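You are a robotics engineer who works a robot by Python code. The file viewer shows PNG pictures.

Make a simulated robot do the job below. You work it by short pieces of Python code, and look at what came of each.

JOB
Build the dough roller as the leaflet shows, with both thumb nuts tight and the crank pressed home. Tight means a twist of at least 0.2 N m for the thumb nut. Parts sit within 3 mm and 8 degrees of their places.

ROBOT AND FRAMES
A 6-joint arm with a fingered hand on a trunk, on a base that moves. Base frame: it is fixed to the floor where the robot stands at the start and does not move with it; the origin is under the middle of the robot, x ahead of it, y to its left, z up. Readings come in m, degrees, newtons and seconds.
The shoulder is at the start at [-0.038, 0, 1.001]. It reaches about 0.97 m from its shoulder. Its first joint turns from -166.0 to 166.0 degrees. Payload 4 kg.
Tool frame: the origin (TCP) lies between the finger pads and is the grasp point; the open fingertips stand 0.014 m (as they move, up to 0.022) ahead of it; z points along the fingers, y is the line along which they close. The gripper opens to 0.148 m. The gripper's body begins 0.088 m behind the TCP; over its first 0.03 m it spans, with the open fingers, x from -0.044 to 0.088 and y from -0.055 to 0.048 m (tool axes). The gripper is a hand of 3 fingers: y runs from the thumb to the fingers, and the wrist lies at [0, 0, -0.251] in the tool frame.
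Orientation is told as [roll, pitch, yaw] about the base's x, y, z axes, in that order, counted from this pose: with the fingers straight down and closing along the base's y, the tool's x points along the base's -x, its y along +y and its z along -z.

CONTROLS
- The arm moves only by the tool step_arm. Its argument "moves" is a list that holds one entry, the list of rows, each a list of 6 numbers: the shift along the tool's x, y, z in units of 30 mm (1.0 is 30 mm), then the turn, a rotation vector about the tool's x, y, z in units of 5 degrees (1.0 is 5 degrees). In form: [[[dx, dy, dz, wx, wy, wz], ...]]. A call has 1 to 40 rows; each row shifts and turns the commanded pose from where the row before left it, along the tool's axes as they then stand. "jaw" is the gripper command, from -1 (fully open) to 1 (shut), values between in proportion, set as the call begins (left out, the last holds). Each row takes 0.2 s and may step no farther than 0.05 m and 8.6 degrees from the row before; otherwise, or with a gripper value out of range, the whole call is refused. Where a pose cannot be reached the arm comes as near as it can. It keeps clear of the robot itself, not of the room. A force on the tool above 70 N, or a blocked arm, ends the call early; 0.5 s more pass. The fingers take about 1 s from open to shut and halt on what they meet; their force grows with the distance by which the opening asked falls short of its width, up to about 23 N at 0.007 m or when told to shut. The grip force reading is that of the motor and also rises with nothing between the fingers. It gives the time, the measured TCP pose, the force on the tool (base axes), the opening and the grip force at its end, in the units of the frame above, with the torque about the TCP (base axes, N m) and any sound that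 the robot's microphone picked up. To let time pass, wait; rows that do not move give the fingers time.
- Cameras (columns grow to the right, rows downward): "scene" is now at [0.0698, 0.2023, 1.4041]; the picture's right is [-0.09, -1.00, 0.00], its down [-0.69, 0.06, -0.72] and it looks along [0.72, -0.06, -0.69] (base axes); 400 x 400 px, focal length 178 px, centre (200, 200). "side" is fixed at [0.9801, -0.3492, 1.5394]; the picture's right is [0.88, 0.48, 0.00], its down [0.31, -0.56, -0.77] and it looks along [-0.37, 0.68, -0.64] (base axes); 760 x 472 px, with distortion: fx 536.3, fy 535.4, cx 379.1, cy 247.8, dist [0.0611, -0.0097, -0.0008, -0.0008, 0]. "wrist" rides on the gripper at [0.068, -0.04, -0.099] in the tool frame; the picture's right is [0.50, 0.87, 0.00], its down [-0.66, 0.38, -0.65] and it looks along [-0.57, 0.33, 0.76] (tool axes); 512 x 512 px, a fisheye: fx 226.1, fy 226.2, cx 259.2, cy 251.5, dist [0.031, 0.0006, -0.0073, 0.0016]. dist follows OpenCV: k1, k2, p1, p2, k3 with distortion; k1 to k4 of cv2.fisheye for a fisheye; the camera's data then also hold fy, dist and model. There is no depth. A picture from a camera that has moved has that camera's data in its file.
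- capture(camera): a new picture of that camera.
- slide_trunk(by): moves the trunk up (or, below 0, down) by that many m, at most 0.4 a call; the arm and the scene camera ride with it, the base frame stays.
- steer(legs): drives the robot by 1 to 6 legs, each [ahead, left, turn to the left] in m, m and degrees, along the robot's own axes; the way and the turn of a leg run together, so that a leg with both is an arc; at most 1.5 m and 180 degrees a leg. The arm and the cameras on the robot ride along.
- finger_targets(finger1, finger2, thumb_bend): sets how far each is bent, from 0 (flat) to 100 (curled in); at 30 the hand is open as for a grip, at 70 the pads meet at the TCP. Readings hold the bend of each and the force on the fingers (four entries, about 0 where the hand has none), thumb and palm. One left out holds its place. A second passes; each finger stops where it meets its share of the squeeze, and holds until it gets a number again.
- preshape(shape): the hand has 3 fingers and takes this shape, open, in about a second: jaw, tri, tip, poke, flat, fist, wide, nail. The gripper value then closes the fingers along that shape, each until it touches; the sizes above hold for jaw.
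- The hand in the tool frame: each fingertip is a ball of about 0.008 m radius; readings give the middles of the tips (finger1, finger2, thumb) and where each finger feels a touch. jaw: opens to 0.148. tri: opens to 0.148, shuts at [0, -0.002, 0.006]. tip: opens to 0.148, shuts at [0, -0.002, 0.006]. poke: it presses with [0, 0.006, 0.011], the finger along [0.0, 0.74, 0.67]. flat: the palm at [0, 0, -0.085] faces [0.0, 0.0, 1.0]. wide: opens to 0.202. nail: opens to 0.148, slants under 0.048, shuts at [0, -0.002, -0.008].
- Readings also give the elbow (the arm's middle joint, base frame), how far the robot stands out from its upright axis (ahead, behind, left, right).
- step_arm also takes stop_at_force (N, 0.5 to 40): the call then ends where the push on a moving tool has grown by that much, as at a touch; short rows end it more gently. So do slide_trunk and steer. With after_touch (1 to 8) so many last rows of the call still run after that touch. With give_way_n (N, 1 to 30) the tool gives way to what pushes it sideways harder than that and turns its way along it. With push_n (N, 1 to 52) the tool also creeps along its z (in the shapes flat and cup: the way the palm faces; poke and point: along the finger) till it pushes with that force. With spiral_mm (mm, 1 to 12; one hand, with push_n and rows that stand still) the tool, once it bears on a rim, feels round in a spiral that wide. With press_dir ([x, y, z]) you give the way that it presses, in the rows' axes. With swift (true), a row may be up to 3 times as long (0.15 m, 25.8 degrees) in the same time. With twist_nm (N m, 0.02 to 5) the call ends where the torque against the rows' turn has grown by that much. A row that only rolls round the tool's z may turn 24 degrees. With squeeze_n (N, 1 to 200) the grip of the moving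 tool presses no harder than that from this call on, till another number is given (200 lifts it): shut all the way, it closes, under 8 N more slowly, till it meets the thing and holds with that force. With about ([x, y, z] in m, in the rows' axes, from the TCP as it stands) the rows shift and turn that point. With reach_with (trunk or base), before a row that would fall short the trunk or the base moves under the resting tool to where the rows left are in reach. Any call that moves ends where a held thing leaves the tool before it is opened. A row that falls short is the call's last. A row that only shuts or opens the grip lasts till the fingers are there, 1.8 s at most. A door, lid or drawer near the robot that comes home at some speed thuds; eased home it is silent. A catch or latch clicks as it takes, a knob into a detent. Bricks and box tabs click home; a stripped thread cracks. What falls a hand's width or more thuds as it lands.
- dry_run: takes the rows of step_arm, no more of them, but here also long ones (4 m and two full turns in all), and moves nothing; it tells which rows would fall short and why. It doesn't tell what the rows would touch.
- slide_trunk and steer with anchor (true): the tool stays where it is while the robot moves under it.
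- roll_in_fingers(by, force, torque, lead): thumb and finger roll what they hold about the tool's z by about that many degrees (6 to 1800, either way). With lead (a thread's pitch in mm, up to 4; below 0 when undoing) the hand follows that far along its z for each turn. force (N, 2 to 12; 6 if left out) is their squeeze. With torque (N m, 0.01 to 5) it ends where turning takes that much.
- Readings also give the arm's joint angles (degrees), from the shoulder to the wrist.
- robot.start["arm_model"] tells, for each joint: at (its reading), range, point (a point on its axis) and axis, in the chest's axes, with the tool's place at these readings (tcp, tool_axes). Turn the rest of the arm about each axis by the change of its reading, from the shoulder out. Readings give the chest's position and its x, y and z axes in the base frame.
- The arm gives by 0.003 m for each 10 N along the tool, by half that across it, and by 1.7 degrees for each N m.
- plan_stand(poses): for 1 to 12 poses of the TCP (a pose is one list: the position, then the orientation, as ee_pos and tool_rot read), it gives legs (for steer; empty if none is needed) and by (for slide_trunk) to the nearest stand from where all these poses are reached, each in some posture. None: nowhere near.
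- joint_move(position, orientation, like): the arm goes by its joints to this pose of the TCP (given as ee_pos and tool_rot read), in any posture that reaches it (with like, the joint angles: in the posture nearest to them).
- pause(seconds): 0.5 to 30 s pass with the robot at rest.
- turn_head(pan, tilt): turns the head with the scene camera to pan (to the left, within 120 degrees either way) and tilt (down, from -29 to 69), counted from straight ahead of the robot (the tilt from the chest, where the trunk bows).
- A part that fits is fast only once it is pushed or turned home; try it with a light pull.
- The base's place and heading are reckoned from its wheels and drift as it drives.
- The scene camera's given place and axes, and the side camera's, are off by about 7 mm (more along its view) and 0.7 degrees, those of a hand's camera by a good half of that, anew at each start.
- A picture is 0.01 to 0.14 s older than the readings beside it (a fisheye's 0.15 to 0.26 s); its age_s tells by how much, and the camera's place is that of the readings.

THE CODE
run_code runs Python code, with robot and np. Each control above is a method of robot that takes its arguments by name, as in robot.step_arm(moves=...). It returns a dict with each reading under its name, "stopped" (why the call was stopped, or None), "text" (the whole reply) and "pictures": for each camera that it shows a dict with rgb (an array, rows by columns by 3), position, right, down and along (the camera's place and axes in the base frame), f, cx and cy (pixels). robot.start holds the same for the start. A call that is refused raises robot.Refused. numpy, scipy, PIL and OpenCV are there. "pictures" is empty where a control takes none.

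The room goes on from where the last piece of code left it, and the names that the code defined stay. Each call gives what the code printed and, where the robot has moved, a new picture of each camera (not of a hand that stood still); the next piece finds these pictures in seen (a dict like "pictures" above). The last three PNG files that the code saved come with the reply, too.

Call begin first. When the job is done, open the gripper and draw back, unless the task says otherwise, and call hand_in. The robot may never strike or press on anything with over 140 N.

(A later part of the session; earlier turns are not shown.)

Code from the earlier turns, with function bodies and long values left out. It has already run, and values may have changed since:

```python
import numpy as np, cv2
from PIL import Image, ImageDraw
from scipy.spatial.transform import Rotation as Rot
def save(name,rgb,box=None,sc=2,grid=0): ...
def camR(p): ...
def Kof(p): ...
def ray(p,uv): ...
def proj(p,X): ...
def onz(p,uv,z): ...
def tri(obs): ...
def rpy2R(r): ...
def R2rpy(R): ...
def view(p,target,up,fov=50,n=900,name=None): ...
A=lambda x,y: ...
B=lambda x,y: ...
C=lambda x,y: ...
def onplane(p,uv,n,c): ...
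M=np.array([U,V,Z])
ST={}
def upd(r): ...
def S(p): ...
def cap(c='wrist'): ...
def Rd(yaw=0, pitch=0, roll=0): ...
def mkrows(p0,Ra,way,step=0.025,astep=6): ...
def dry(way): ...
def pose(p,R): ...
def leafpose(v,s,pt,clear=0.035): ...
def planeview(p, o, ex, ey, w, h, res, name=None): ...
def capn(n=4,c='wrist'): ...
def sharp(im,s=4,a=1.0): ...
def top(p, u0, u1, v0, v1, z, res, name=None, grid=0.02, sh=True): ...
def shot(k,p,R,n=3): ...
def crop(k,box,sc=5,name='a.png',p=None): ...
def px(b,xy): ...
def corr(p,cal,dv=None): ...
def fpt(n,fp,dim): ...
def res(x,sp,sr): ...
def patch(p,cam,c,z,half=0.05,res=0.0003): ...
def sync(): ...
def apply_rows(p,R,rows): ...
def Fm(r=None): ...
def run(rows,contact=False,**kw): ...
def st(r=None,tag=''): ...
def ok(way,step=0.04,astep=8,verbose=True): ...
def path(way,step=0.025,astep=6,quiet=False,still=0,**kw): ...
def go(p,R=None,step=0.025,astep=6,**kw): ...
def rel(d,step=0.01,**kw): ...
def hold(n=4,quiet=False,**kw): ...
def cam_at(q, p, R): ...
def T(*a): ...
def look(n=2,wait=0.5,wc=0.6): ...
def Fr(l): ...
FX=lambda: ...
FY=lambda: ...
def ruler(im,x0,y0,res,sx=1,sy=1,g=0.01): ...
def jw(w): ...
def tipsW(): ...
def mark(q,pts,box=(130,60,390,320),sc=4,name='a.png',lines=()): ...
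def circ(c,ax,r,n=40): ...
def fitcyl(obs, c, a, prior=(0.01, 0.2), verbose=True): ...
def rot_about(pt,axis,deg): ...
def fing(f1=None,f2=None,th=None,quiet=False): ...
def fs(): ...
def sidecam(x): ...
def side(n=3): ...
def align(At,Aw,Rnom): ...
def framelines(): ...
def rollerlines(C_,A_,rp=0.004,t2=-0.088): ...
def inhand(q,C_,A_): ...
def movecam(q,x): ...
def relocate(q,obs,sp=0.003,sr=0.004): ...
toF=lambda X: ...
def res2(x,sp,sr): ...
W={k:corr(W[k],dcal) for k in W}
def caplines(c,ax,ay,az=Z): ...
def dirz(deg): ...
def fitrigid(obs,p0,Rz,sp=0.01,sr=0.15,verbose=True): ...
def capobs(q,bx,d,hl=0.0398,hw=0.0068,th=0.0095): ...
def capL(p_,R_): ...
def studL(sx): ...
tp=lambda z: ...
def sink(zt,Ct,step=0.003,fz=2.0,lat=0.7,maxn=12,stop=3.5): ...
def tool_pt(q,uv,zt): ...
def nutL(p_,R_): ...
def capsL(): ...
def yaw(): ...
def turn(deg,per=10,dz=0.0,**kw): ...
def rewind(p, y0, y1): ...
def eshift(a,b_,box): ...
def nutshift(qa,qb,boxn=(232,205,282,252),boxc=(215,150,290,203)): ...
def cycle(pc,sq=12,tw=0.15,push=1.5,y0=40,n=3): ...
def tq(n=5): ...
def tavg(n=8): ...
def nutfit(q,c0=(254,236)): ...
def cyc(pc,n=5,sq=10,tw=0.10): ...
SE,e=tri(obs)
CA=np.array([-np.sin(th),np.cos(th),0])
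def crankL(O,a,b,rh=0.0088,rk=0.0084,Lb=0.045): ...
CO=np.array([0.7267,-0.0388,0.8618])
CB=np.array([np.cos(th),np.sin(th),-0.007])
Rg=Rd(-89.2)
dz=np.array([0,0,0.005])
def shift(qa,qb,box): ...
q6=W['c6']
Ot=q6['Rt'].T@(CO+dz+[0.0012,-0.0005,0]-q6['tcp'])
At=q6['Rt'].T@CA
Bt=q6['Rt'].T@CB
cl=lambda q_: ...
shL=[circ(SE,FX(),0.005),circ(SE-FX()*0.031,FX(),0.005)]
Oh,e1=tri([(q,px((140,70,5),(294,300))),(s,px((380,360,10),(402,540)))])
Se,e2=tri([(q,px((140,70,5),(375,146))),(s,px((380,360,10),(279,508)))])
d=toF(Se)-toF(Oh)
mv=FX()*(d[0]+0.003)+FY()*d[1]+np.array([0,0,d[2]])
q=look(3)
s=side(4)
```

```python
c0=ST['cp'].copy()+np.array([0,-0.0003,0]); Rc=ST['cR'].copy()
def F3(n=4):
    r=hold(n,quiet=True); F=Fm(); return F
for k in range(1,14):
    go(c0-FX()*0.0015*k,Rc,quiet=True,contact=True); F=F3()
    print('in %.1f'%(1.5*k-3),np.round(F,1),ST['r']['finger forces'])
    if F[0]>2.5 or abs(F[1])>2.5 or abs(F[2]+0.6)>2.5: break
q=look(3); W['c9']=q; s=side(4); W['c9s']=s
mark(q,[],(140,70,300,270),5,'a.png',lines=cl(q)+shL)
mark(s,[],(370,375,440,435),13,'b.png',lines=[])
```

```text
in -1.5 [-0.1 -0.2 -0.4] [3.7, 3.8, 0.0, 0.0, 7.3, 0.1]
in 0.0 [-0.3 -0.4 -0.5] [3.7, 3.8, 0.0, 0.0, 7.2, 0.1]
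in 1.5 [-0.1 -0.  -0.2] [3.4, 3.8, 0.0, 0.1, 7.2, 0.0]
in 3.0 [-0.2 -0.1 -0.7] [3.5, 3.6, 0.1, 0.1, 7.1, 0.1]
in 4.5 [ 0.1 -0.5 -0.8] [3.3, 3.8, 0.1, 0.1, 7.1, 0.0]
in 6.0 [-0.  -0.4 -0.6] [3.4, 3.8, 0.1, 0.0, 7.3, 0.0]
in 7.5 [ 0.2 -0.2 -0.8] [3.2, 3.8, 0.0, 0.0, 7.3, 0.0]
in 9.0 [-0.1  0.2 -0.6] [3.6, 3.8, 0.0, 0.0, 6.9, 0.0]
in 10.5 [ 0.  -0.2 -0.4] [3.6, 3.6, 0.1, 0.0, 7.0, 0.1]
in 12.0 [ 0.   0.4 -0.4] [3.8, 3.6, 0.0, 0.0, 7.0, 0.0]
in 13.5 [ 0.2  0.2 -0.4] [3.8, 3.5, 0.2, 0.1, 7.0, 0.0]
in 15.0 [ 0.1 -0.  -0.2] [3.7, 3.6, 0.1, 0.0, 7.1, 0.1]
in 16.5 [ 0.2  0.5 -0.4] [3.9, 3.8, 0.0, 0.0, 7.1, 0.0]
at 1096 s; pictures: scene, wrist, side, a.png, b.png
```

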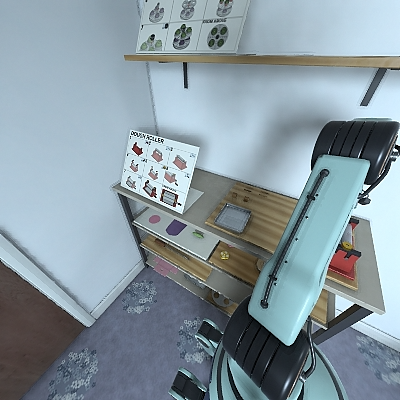

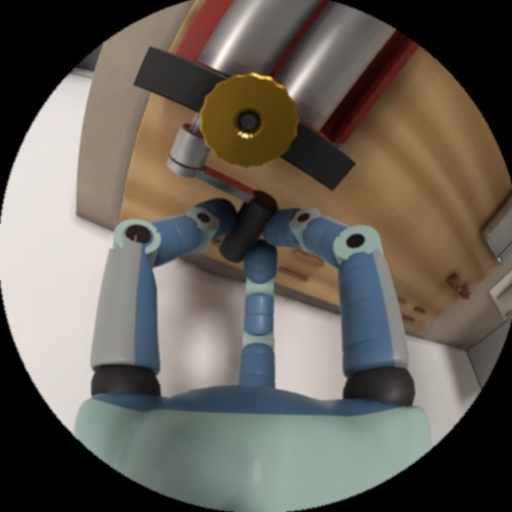

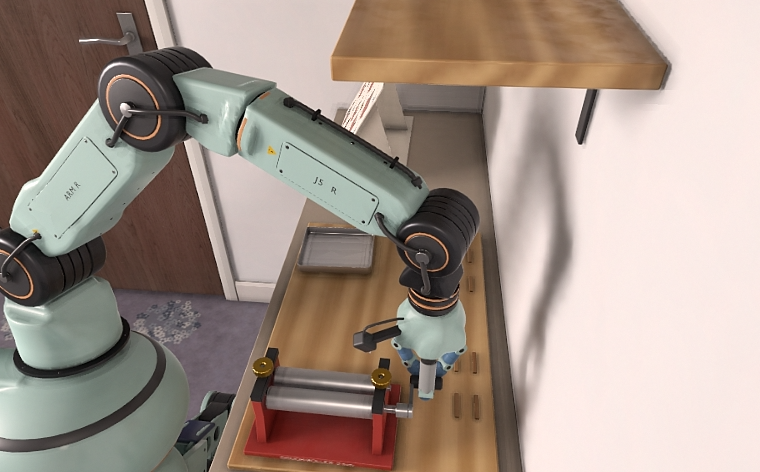

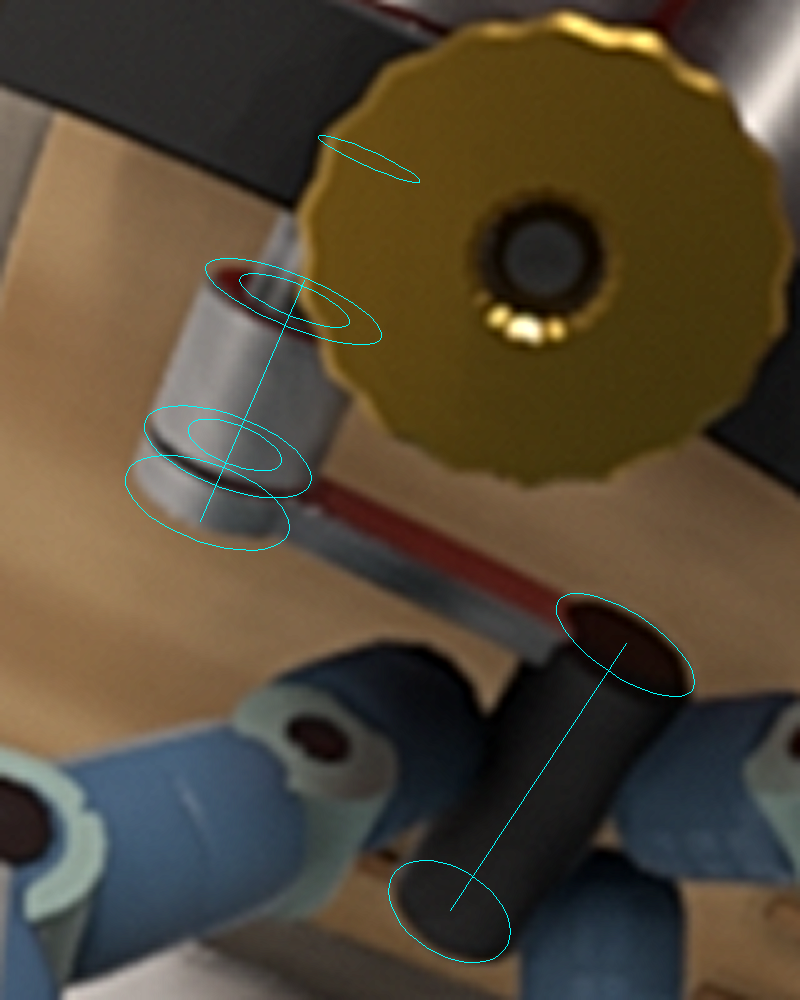

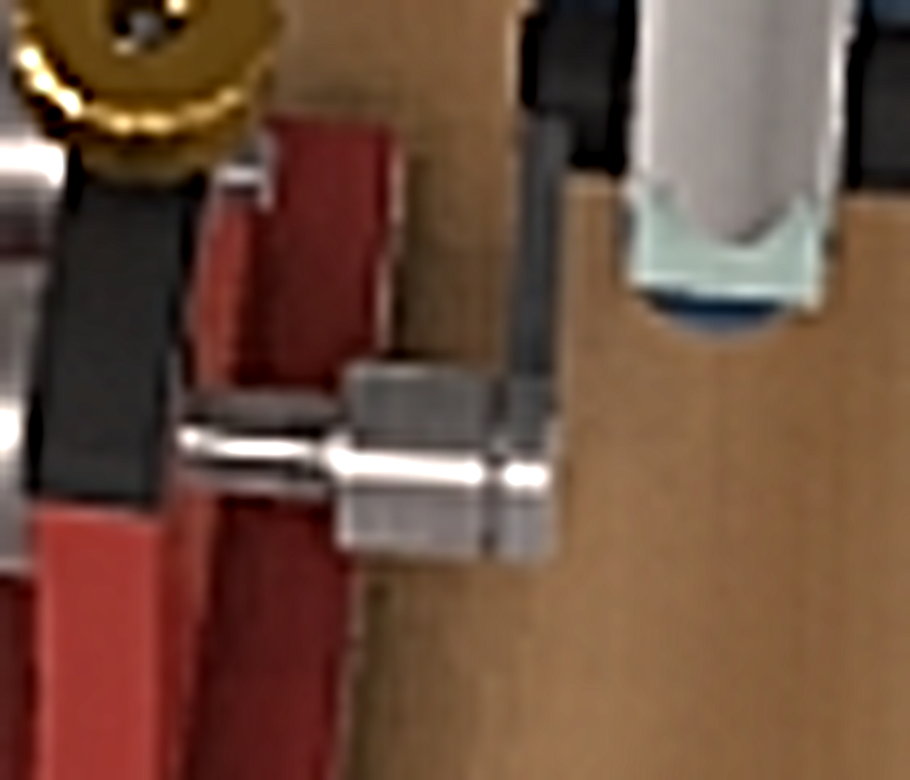

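```python
for k in range(14,20):
    go(c0-FX()*0.0015*k,Rc,quiet=True,contact=True); F=F3()
    print('in %.1f'%(1.5*k-3),np.round(F,1),ST['r']['finger forces'],[ (kk,v) for kk,v in ST['r'].items() if 'sound' in kk or 'hear' in kk])
    if F[0]>1.5 or abs(F[1])>2.5 or abs(F[2]+0.6)>2.5: break
q=look(3); W['c10']=q; s=side(4); W['c10s']=s
mark(q,[],(140,70,300,270),5,'a.png',lines=cl(q)+shL)
def stack(qs,box,sc,name,axis=0):
    ims=[crop(None,box,sc,'tmp.png',x) for x in qs]; Image.fromarray(np.concatenate(ims,axis)).save(name)
    import os; os.remove('tmp.png')
stack([W['c8s'],W['c9s'],s],(245,380,435,425),6,'b.png')
```

```text
in 18.0 [ 4.1 -0.1 -0.2] [3.8, 3.6, 0.1, 0.1, 7.0, 0.1] []
at 1097 s; pictures: scene, wrist, side, a.png, b.png
```

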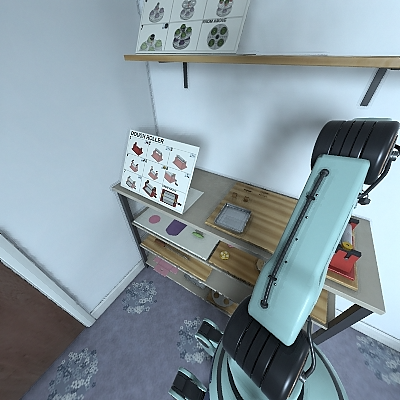

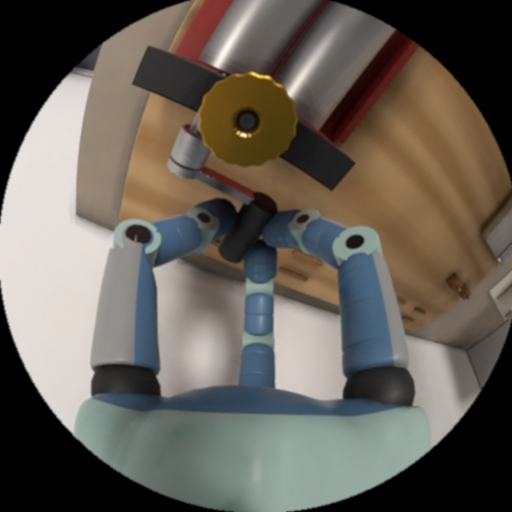

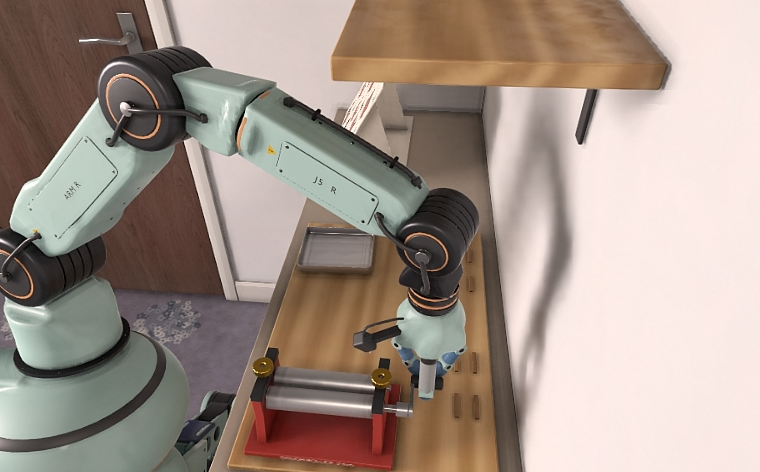

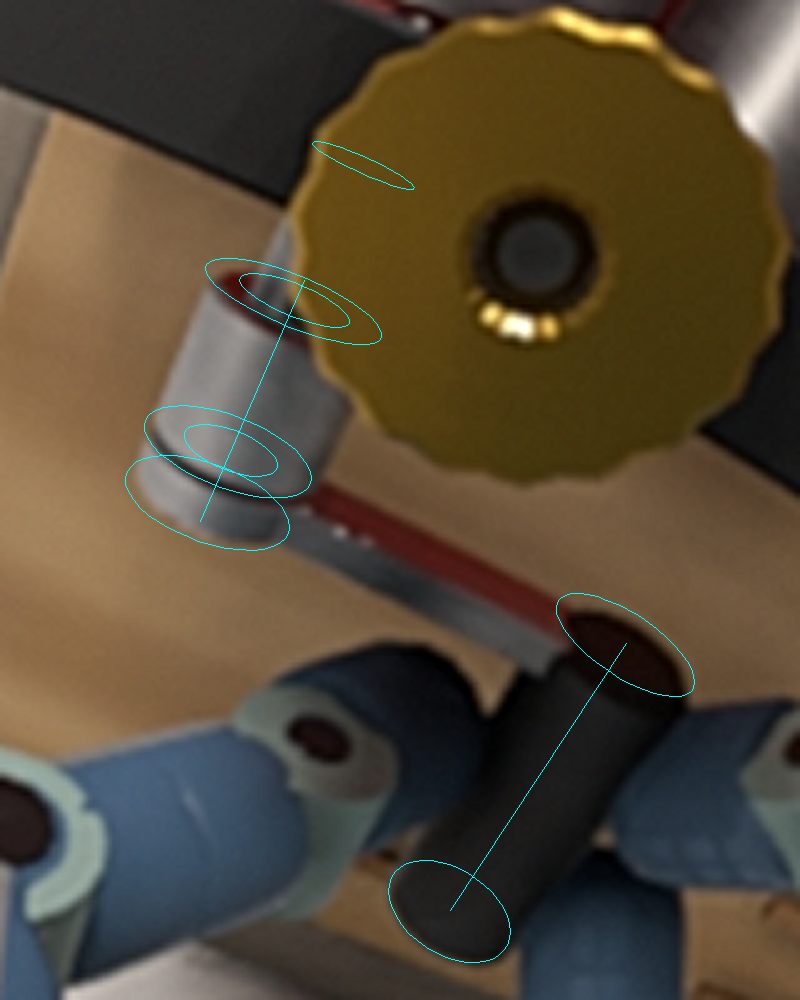

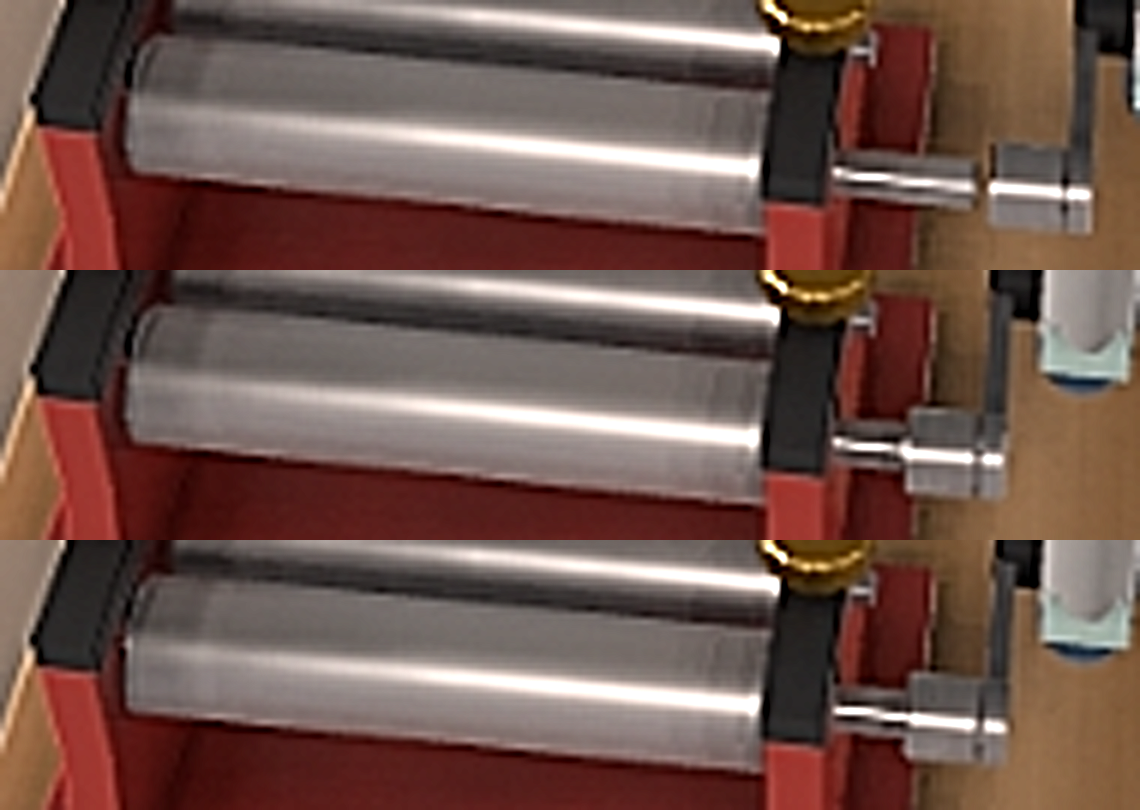

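```python
for k in (13,12,11.3):
    go(c0-FX()*0.0015*k,Rc,quiet=True,contact=True); F=F3()
    print('in %.1f'%(1.5*k-3),np.round(F,1),ST['r']['finger forces'],ST['r'].get('touch'))
    if F[0]<-2: break
q=look(3); W['c11']=q; s=side(4); W['c11s']=s
mark(q,[],(140,70,300,270),5,'a.png',lines=cl(q)+shL)
stack([W['c9s'],W['c10s'],s],(365,385,435,425),10,'b.png')
print(ST['r']['text'][:600])
```

```text
in 16.5 [ 1.4 -0.2 -0.4] [3.7, 3.7, 0.1, 0.0, 7.3, 0.0] [[0.0082, 0.0031, 0.0034], [-0.0083, 0.0031, 0.0032], [-0.0006, -0.0138, 0.0066]]
in 15.0 [-0.1  0.3 -0.2] [3.9, 3.7, 0.0, 0.1, 7.3, 0.0] [[0.0082, 0.0022, 0.004], [-0.009, 0.0034, 0.0047], [0.0001, -0.0136, 0.0062]]
in 14.0 [-0.7  0.1  0.2] [4.1, 3.6, 0.1, 0.1, 7.5, 0.1] [[0.0081, 0.0022, 0.0029], [-0.0092, 0.003, 0.0041], [-0.0004, -0.0148, 0.0056]]
clock: 1102.1
ee_pos: [0.8158, 0.0684, 0.9307]
tool_rot: [0.0, -0.1, 21.3]
force: [-1.3, 0.2, -0.1]
mean force: [-0.63, -0.35, -0.26]
ft_torque: [-0.02, -0.01, -0.04]
gripper_width: 0.0241
gripper_force: 8.8
shape: tip
bend: [70.0, 70.0, 63.0]
finger forces: [4.0, 3.6, 0.0, 0.0, 7.5, 0.0]
fingertips: [[0.0083, 0.0093, 0.0026], [-0.0092, 0.0091, 0.002], [-0.0011, -0.0197, 0.005]]
touch: [[0.0089, 0.0029, 0.0045], [-0.0092, 0.0028, 0.0038], [-0.0006, -0.0149, 0.0059]]
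joint angles: [105.8, 40.5, 0.0, 73.7, 11.7, 69.2, -108.3]
elbow: [0.4797, 0.0401, 1.2713]
trunk travel left (down, up): [-0.15,
at 1102 s; pictures: scene, wrist, side, a.png, b.png
```

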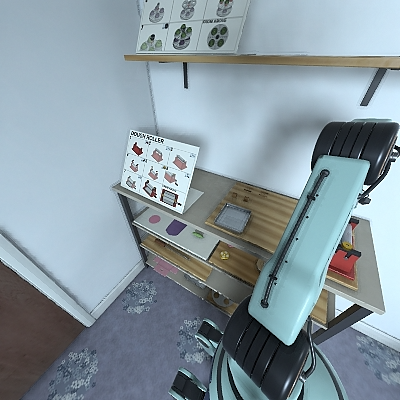

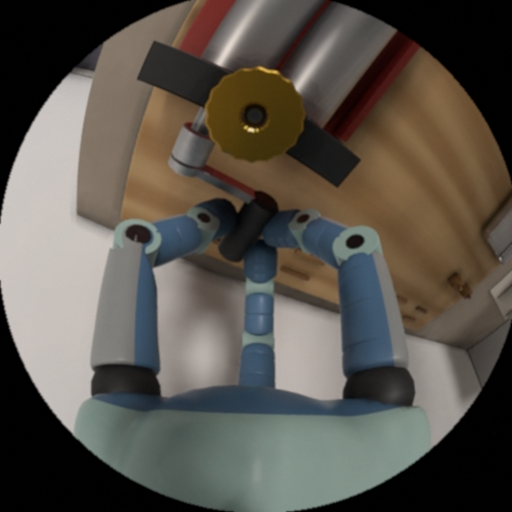

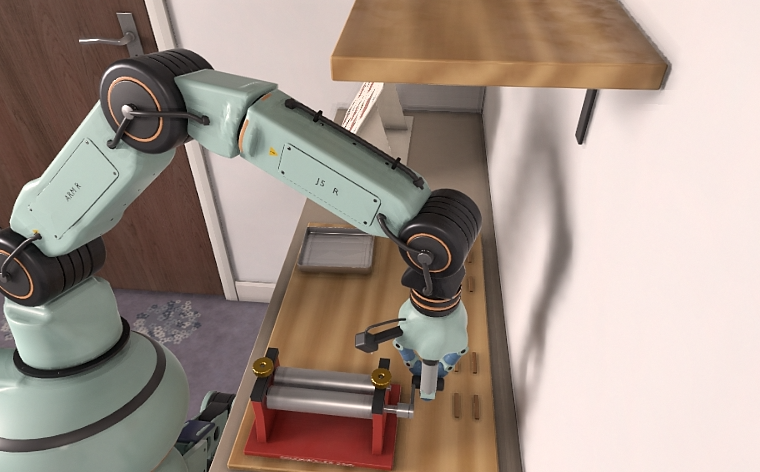

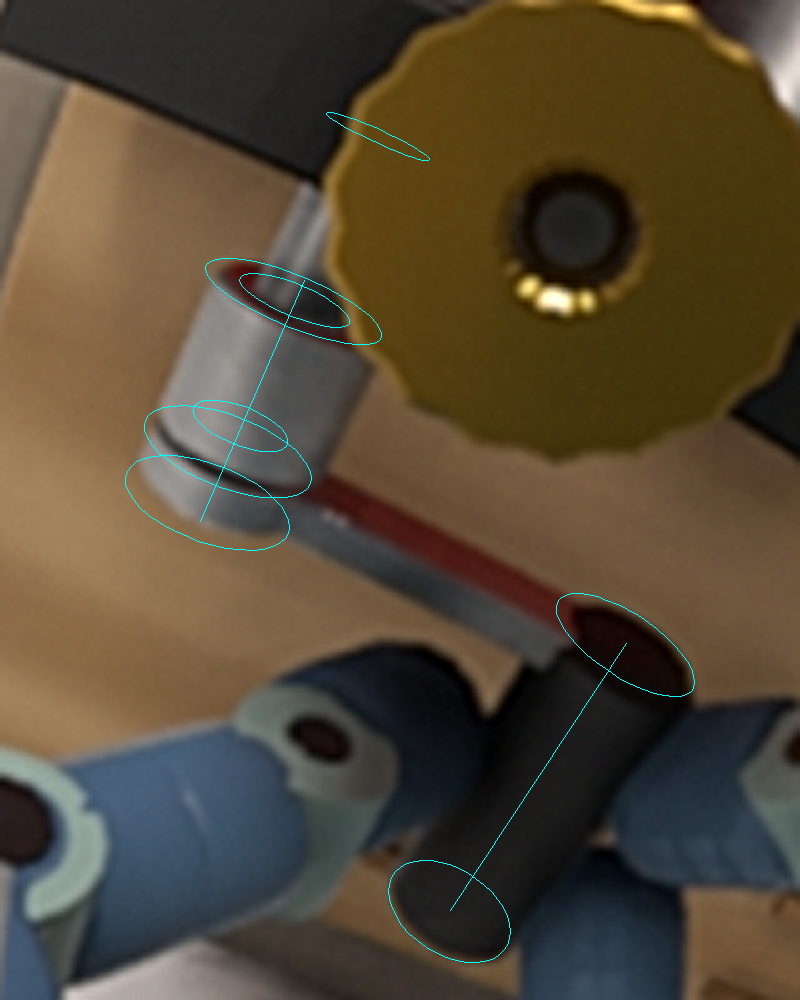

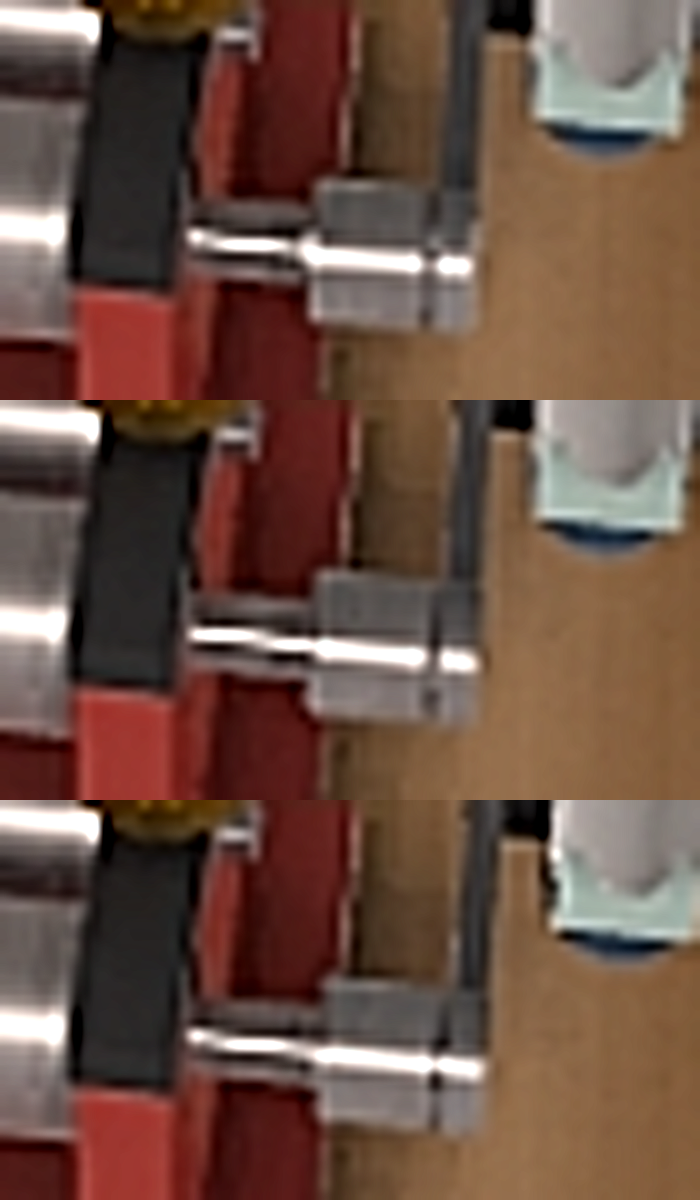

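```python
go(c0-FX()*0.0015*12,Rc,quiet=True,contact=True); print(F3())
p0=ST['cp'].copy(); R0c=ST['cR'].copy()
AXp=SE+np.array([0,0,0.0002])
def swing(phi):
    Q=Rot.from_rotvec(-FX()*np.radians(phi)).as_matrix(); return AXp+Q@(p0-AXp),Q@R0c
print(swing(50)[0], swing(50)[1][:,2])
r=robot.dry_run(moves=[mkrows(ST['cp'],ST['cR'],[swing(a) for a in (10,20,30,40,50)],0.03,8)]); print(r['text'])
```

```text
[ 1.1816 -0.0625  0.04  ]
[ 0.7743 -0.271   0.8905] [-0.0276 -0.7654 -0.643 ]
every row is in reach
fingertips at the last pose, as now bent (base frame): [[0.81, 0.058, 0.882], [0.826, 0.064, 0.882], [0.825, 0.042, 0.903]]
at 1104 s; pictures: scene, wrist, side
```

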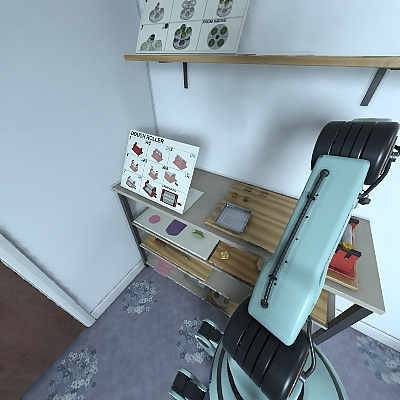

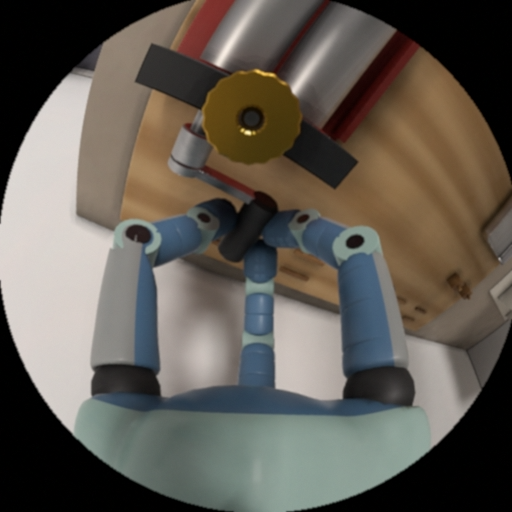

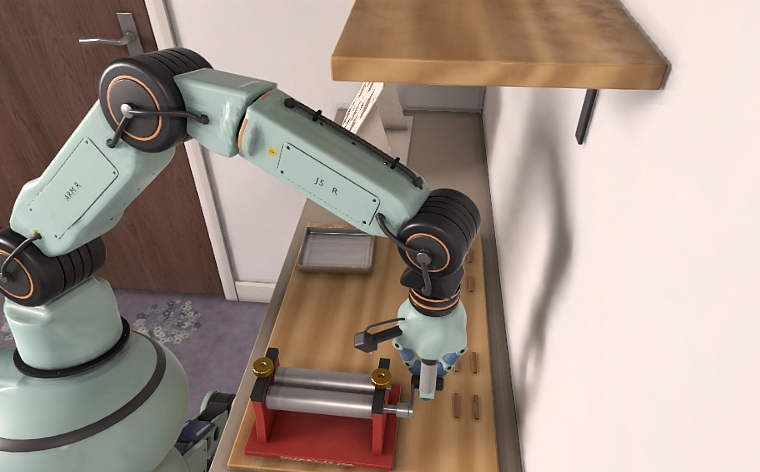

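```python
s=side(4); W['c12s']=s
for k in ('c8s','c9s','c10s','c11s','c12s'):
    print(k,'rollerL',np.round(shift(W['c9s'],W[k],(262,386,280,412)),2),'hub',np.round(shift(W['c9s'],W[k],(392,400,418,420)),2),'cheek',np.round(shift(W['c9s'],W[k],(250,415,275,450)),2),'rolR',np.round(shift(W['c9s'],W[k],(360,392,372,420)),2))
stack([W['c9s'],W['c10s'],W['c11s'],s],(250,380,425,420),6,'b.png')
```

```text
c8s rollerL [0.02 0.  ] hub [ 0.61 -0.2 ] cheek [0.   0.01] rolR [-0.02 -0.  ]
c9s rollerL [0. 0.] hub [-0. -0.] cheek [-0.  0.] rolR [-0.  0.]
c10s rollerL [-0.21 -0.1 ] hub [ 0.32 -0.58] cheek [-0.01 -0.02] rolR [-0.01 -0.45]
c11s rollerL [ 0.36 -0.31] hub [0.95 0.06] cheek [-0.    0.01] rolR [-0.02 -0.11]
c12s rollerL [-0.14 -0.14] hub [ 0.58 -0.18] cheek [-0.01 -0.01] rolR [-0.02 -0.19]
at 1104 s; pictures: b.png
```

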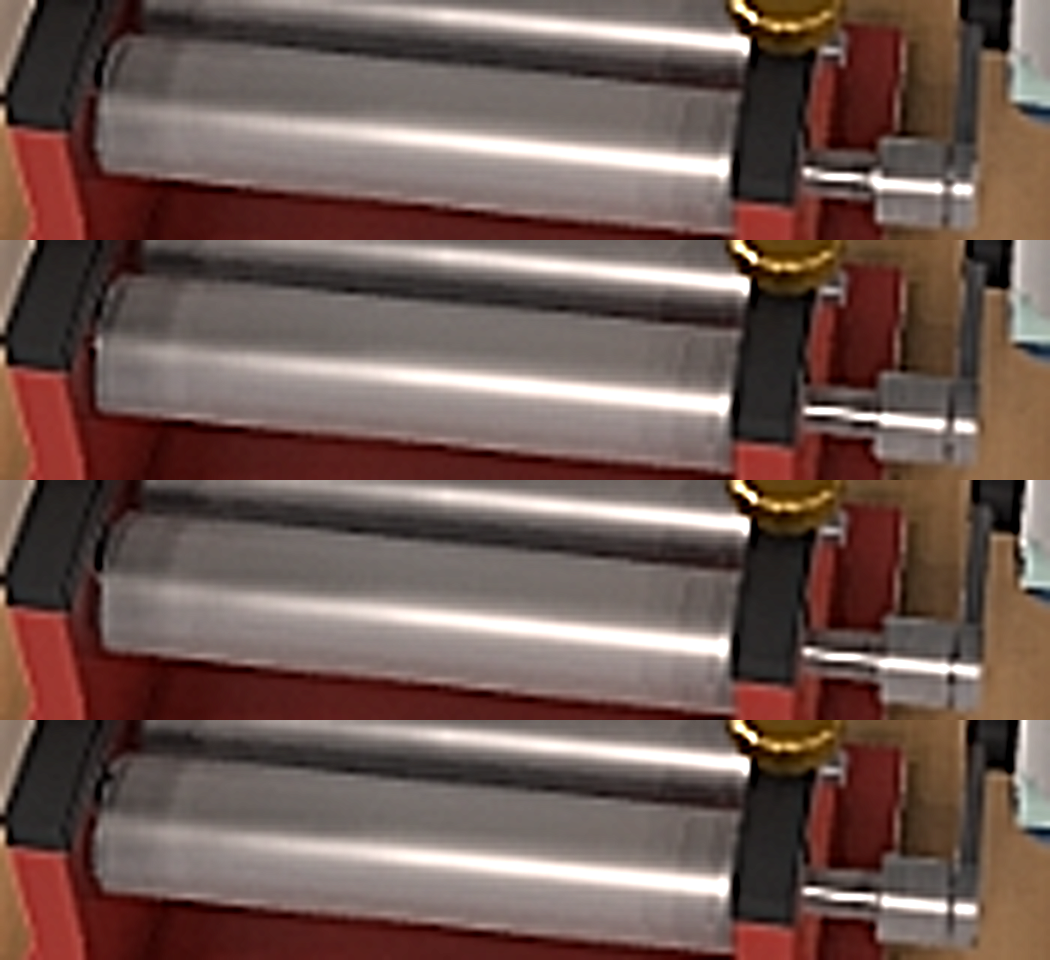

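```python
for a in (5,10,20,30,40,48):
    prev=ST['cp']; 
    r=run(mkrows(ST['cp'],ST['cR'],[swing(a-5),swing(a)] if a>10 else [swing(a)],0.004,2.5),contact=True); F=F3()
    print(a,np.round(F,1),ST['r']['finger forces'],ST['r'].get('touch'),r['stopped'],np.round(M@np.array(ST['r']['ft_torque']),2))
    if np.linalg.norm(F)>4.5 or r['stopped']: break
q=look(3); W['c13']=q; s=side(4); W['c13s']=s
mark(q,[],(140,70,300,270),5,'a.png',lines=cl(q)+shL)
crop(None,(350,320,480,450),7,'b.png',s)
```

```text
5 [-0.5 -0.1 -0.1] [3.8, 3.7, 0.0, 0.1, 7.1, 0.0] [[0.0078, 0.0035, 0.0044], [-0.0079, 0.0028, 0.0045], [0.0002, -0.0135, 0.0061]] None [ 0.01 -0.05 -0.04]
10 [ 0.2  0.2 -0.2] [3.9, 3.8, 0.0, 0.1, 7.2, 0.0] [[0.0081, 0.0032, 0.0036], [-0.009, 0.0035, 0.0045], [0.0, -0.0136, 0.0056]] None [-0.05  0.01  0.05]
20 [-0.3  0.   0. ] [3.7, 3.6, 0.0, 0.1, 7.3, 0.1] [[0.0073, 0.0031, 0.0041], [-0.0087, 0.0024, 0.0037], [-0.0005, -0.0135, 0.006]] None [-0.02  0.02  0.  ]
30 [-0.1 -0.2  0.3] [3.7, 3.6, 0.0, 0.0, 7.5, 0.0] [[0.0067, 0.0025, 0.0043], [-0.0077, 0.0028, 0.0047], [0.0001, -0.0139, 0.006]] None [-0.04 -0.02  0.03]
40 [-0.3  0.1 -0.3] [3.7, 3.9, 0.0, 0.0, 7.0, 0.1] [[0.0072, 0.0035, 0.0041], [-0.0068, 0.0035, 0.004], [0.0003, -0.014, 0.0064]] None [-0.03 -0.01  0.01]
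48 [-0.1 -0.3  0.9] [3.4, 3.4, 0.0, 0.0, 7.6, 0.0] [[0.007, 0.0029, 0.0046], [-0.0067, 0.0037, 0.0036], [0.0002, -0.0134, 0.006]] None [-0.01  0.01 -0.01]
at 1115 s; pictures: scene, wrist, side, a.png, b.png
```

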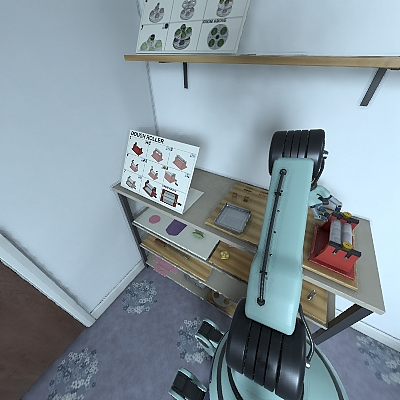

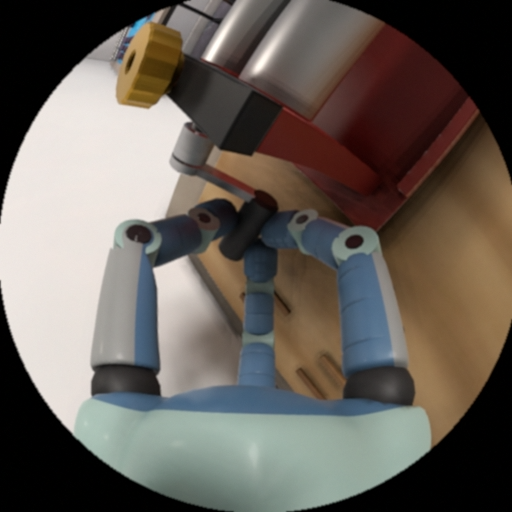

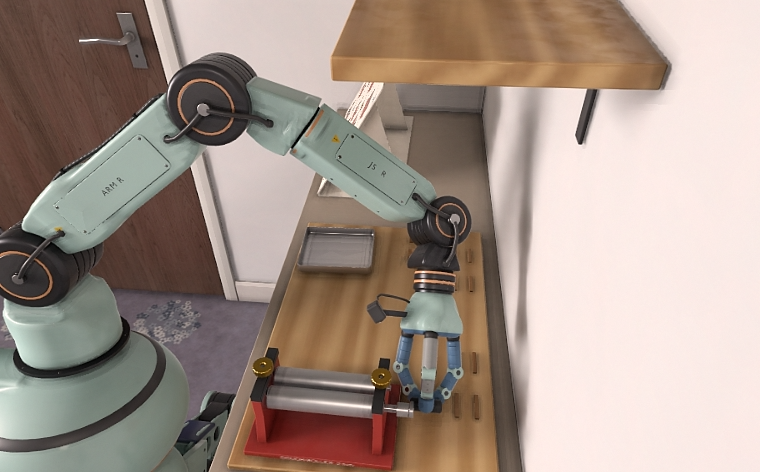

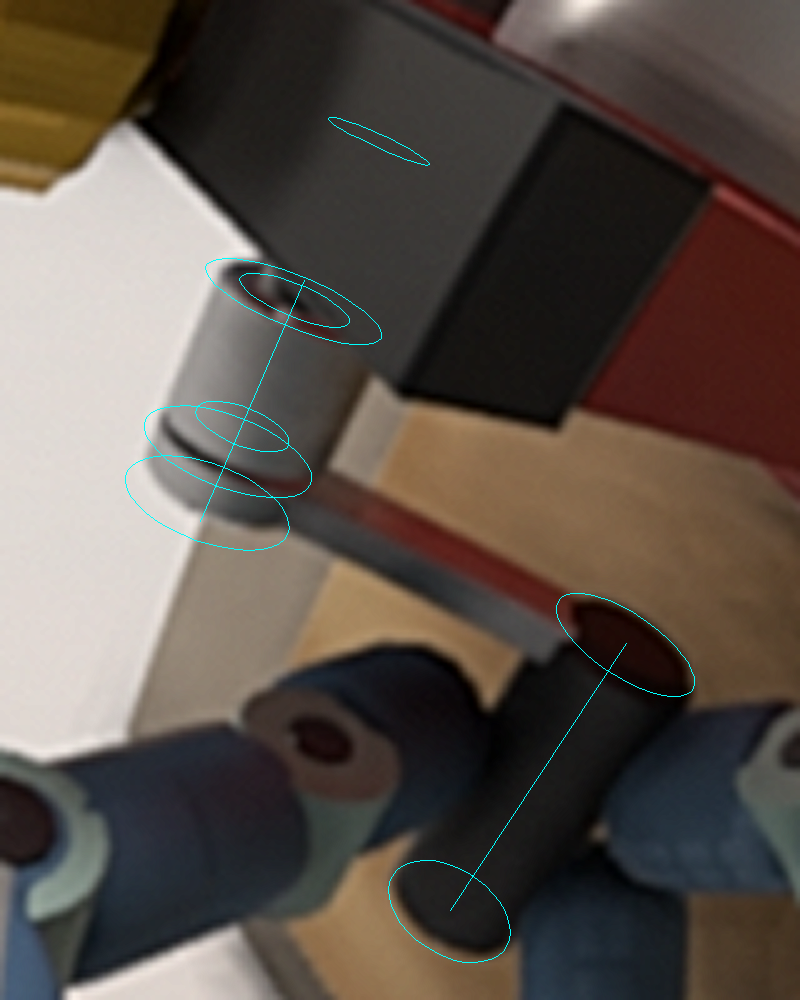

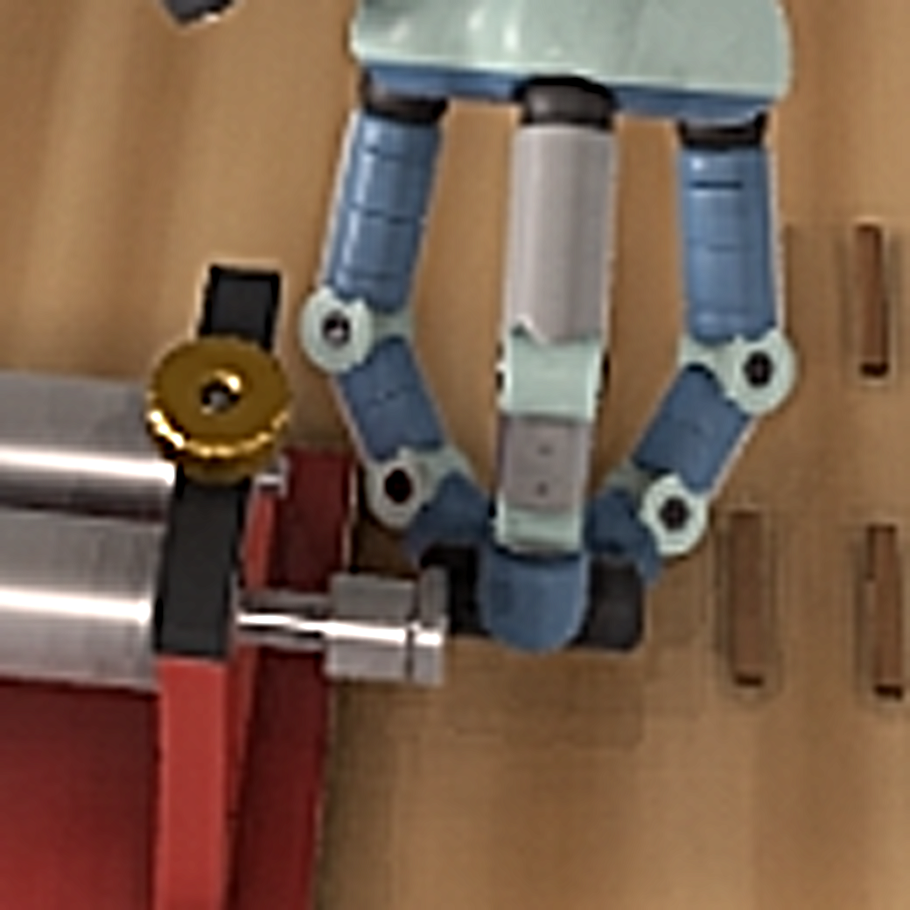

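```python
hold(3,jaw=jw(0.026),quiet=True); hold(4,jaw=jw(0.034),quiet=True); print(F3(),ST['r'].get('touch'),ST['r']['text'][-200:])
Rk=ST['cR'].copy(); pk=ST['cp'].copy()
go(pk-Rk[:,2]*0.035+np.array([0.004,0,0.004]),Rk,step=0.007,contact=True)
if ST['r']['stopped']: go(pk-Rk[:,2]*0.035+np.array([0.004,0,0.004]),Rk,step=0.007,contact=True)
upd(robot.pause(seconds=2))
q=look(3); W['c14']=q; s=side(4); W['c14s']=s
O=SE-FX()*0.0157
def crk(phi,O=O): return crankL(O,-FX(),FY()*np.cos(np.radians(phi))-np.array([0,0,np.sin(np.radians(phi))]))
mark(q,[],(140,100,320,300),5,'a.png',lines=crk(90))
mark(s,[],(350,370,460,472),8,'b.png',lines=crk(90))
```

```text
[-0.2139  0.0595  0.2   ] None tands out: [0.26, 0.316, 0.35, 0.643]
chest position: [0.242, -0.0679, 1.0084]
chest axes: [[-0.3877, 0.9007, -0.196], [-0.9185, -0.3953, 0.0], [-0.0775, 0.1801, 0.9806]]
head pan, tilt: [-60.0, 40.0]
 c [ 0.7792 -0.2439  0.9193] p-c [-0.3  0.2  0.1] ypr [ -1.2   1.8 -48. ] F [-0.4 -0.2 -0.6] T [ 0.01 -0.   -0.05] w 0.0356 gf 0.1
at 1123 s; pictures: scene, wrist, side, a.png, b.png
```

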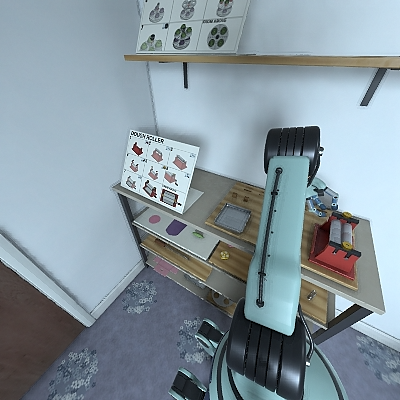

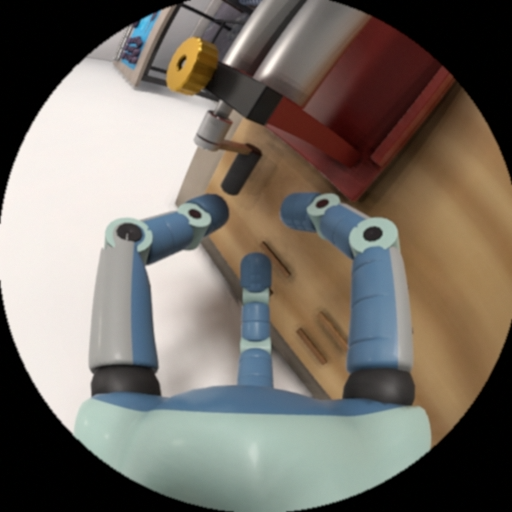

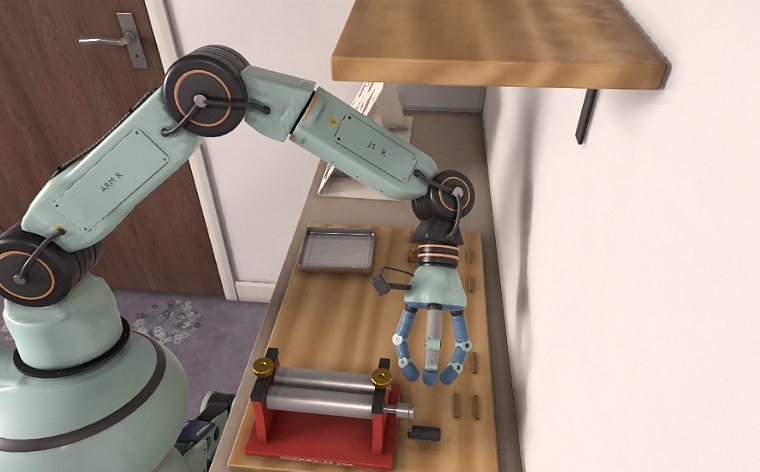

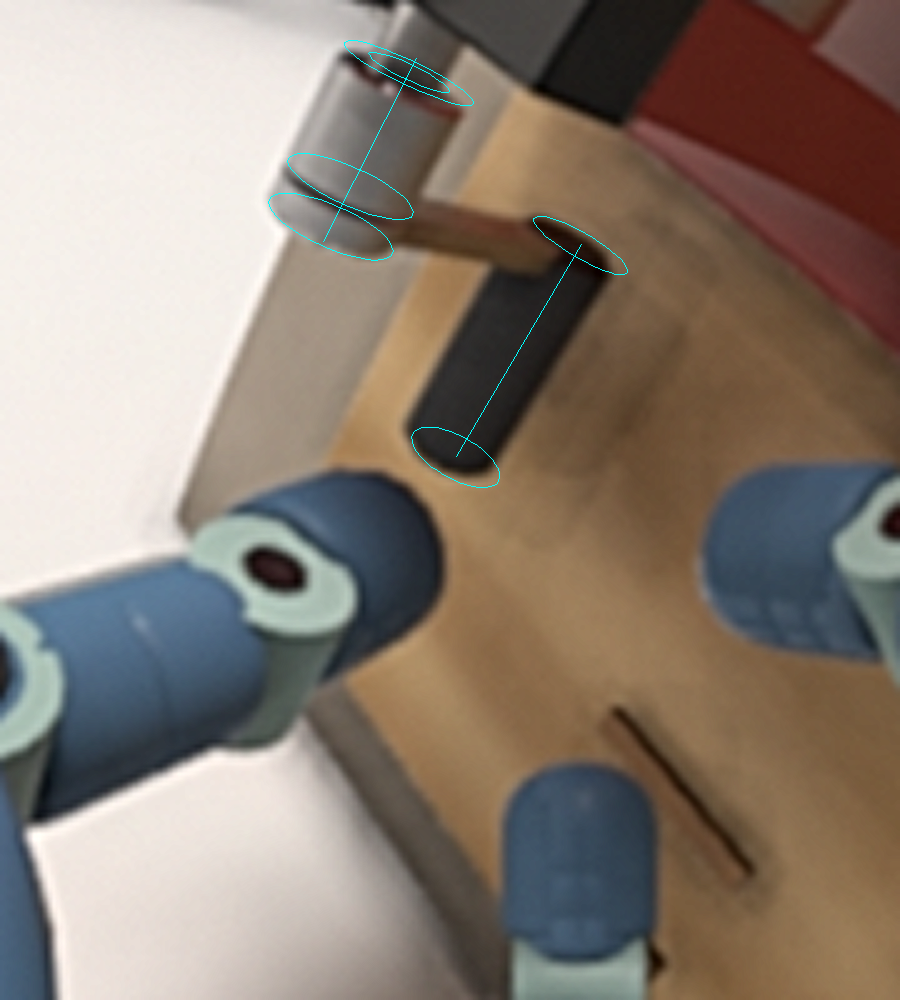

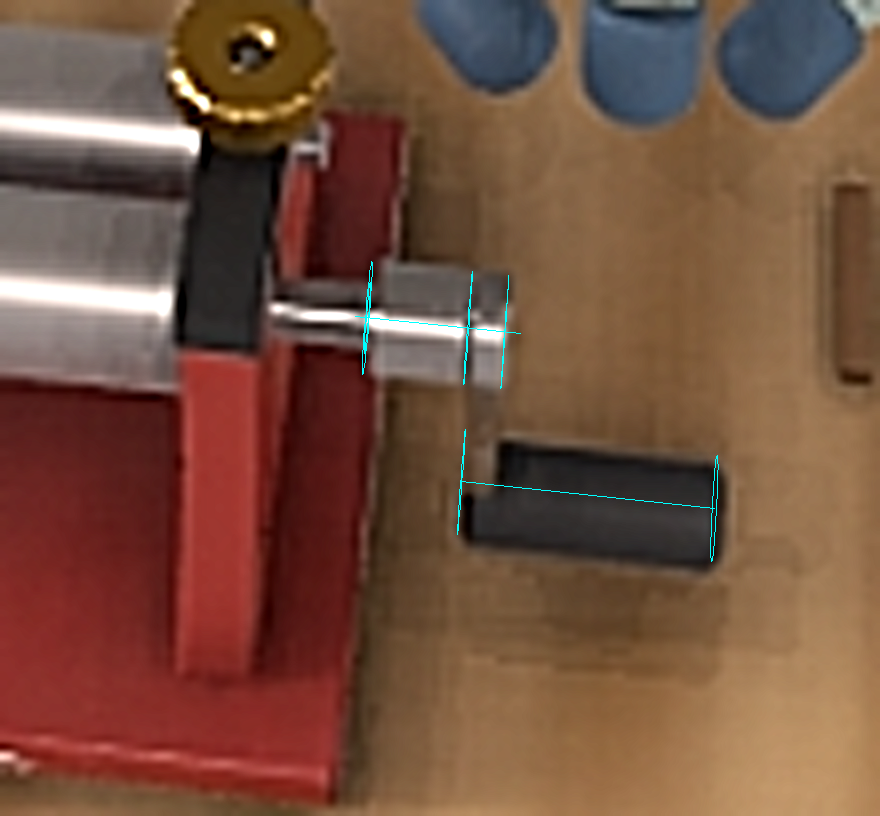

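```python
_upd0=upd
SND=[]
def upd(r):
    if isinstance(r,dict):
        ex={k:v for k,v in r.items() if any(w in k.lower() for w in ('sound','heard','mic','click'))}
        t=r.get('text','') or ''
        if ex or any(w in t.lower() for w in ('click','thud','crack','sound')):
            SND.append((r.get('clock'),ex,[l for l in t.split('\n') if any(w in l.lower() for w in ('click','thud','crack','sound'))])); print('SOUND',SND[-1])
    return _upd0(r)
path([(np.array([0.785,-0.22,0.97]),Rd(-2,0,-25)),(np.array([0.785,-0.22,1.0]),Rd(-2))])
print(ST['r']['joint angles'],ST['r'].get("joints allow a turn about the tool's z of"))
upd(robot.preshape(shape='poke')); hold(3,quiet=True); print(ST['r']['text'])
q=look(2); s=side(3); crop(None,(360,240,520,400),6,'b.png',s)
```

```text
c [ 0.7852 -0.2198  1.0002] p-c [1.4 0.9 1.3] ypr [-1.9 -0.3 -0. ] F [0.3 0.5 0.4] T [0.03 0.03 0.  ] w 0.0356 gf 0.0 
[103.2, 37.8, 0.0, 65.8, 11.3, 78.8, -103.7] [270.0, -60.0]
clock: 1127.4
ee_pos: [0.8091, 0.11, 1.0014]
tool_rot: [-0.1, -0.3, 21.4]
force: [0.4, -0.1, -0.6]
mean force: [0.03, -0.06, -0.11]
ft_torque: [-0.03, -0.03, 0.0]
gripper_width: 0.0
gripper_force: 0.0
shape: poke
bend: [78.0, 78.0, 89.0]
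finger forces: [0.1, 0.1, 0.0, 0.1, 0.1, 0.1]
fingertips: [[0.0169, 0.0092, -0.0314], [-0.0158, 0.0102, -0.0321], [0.0006, 0.0, 0.0064]]
joint angles: [103.1, 37.8, 0.0, 65.8, 11.2, 78.8, -103.6]
elbow: [0.4618, 0.0554, 1.2831]
joints allow a turn about the tool's z of: [270.0, -60.0]
trunk travel left (down, up): [-0.15, 0.167]
robot x, y, heading: [0.2148, -0.0071, 113.3]
stands out: [0.26, 0.316, 0.35, 0.665]
chest position: [0.242, -0.0679, 1.0084]
chest axes: [[-0.3877, 0.9007, -0.196], [-0.9185, -0.3953, 0.0], [-0.0775, 0.1801, 0.9806]]
head pan, tilt: [-60.0, 40.0]
at 1128 s; pictures: scene, wrist, side, b.png
```

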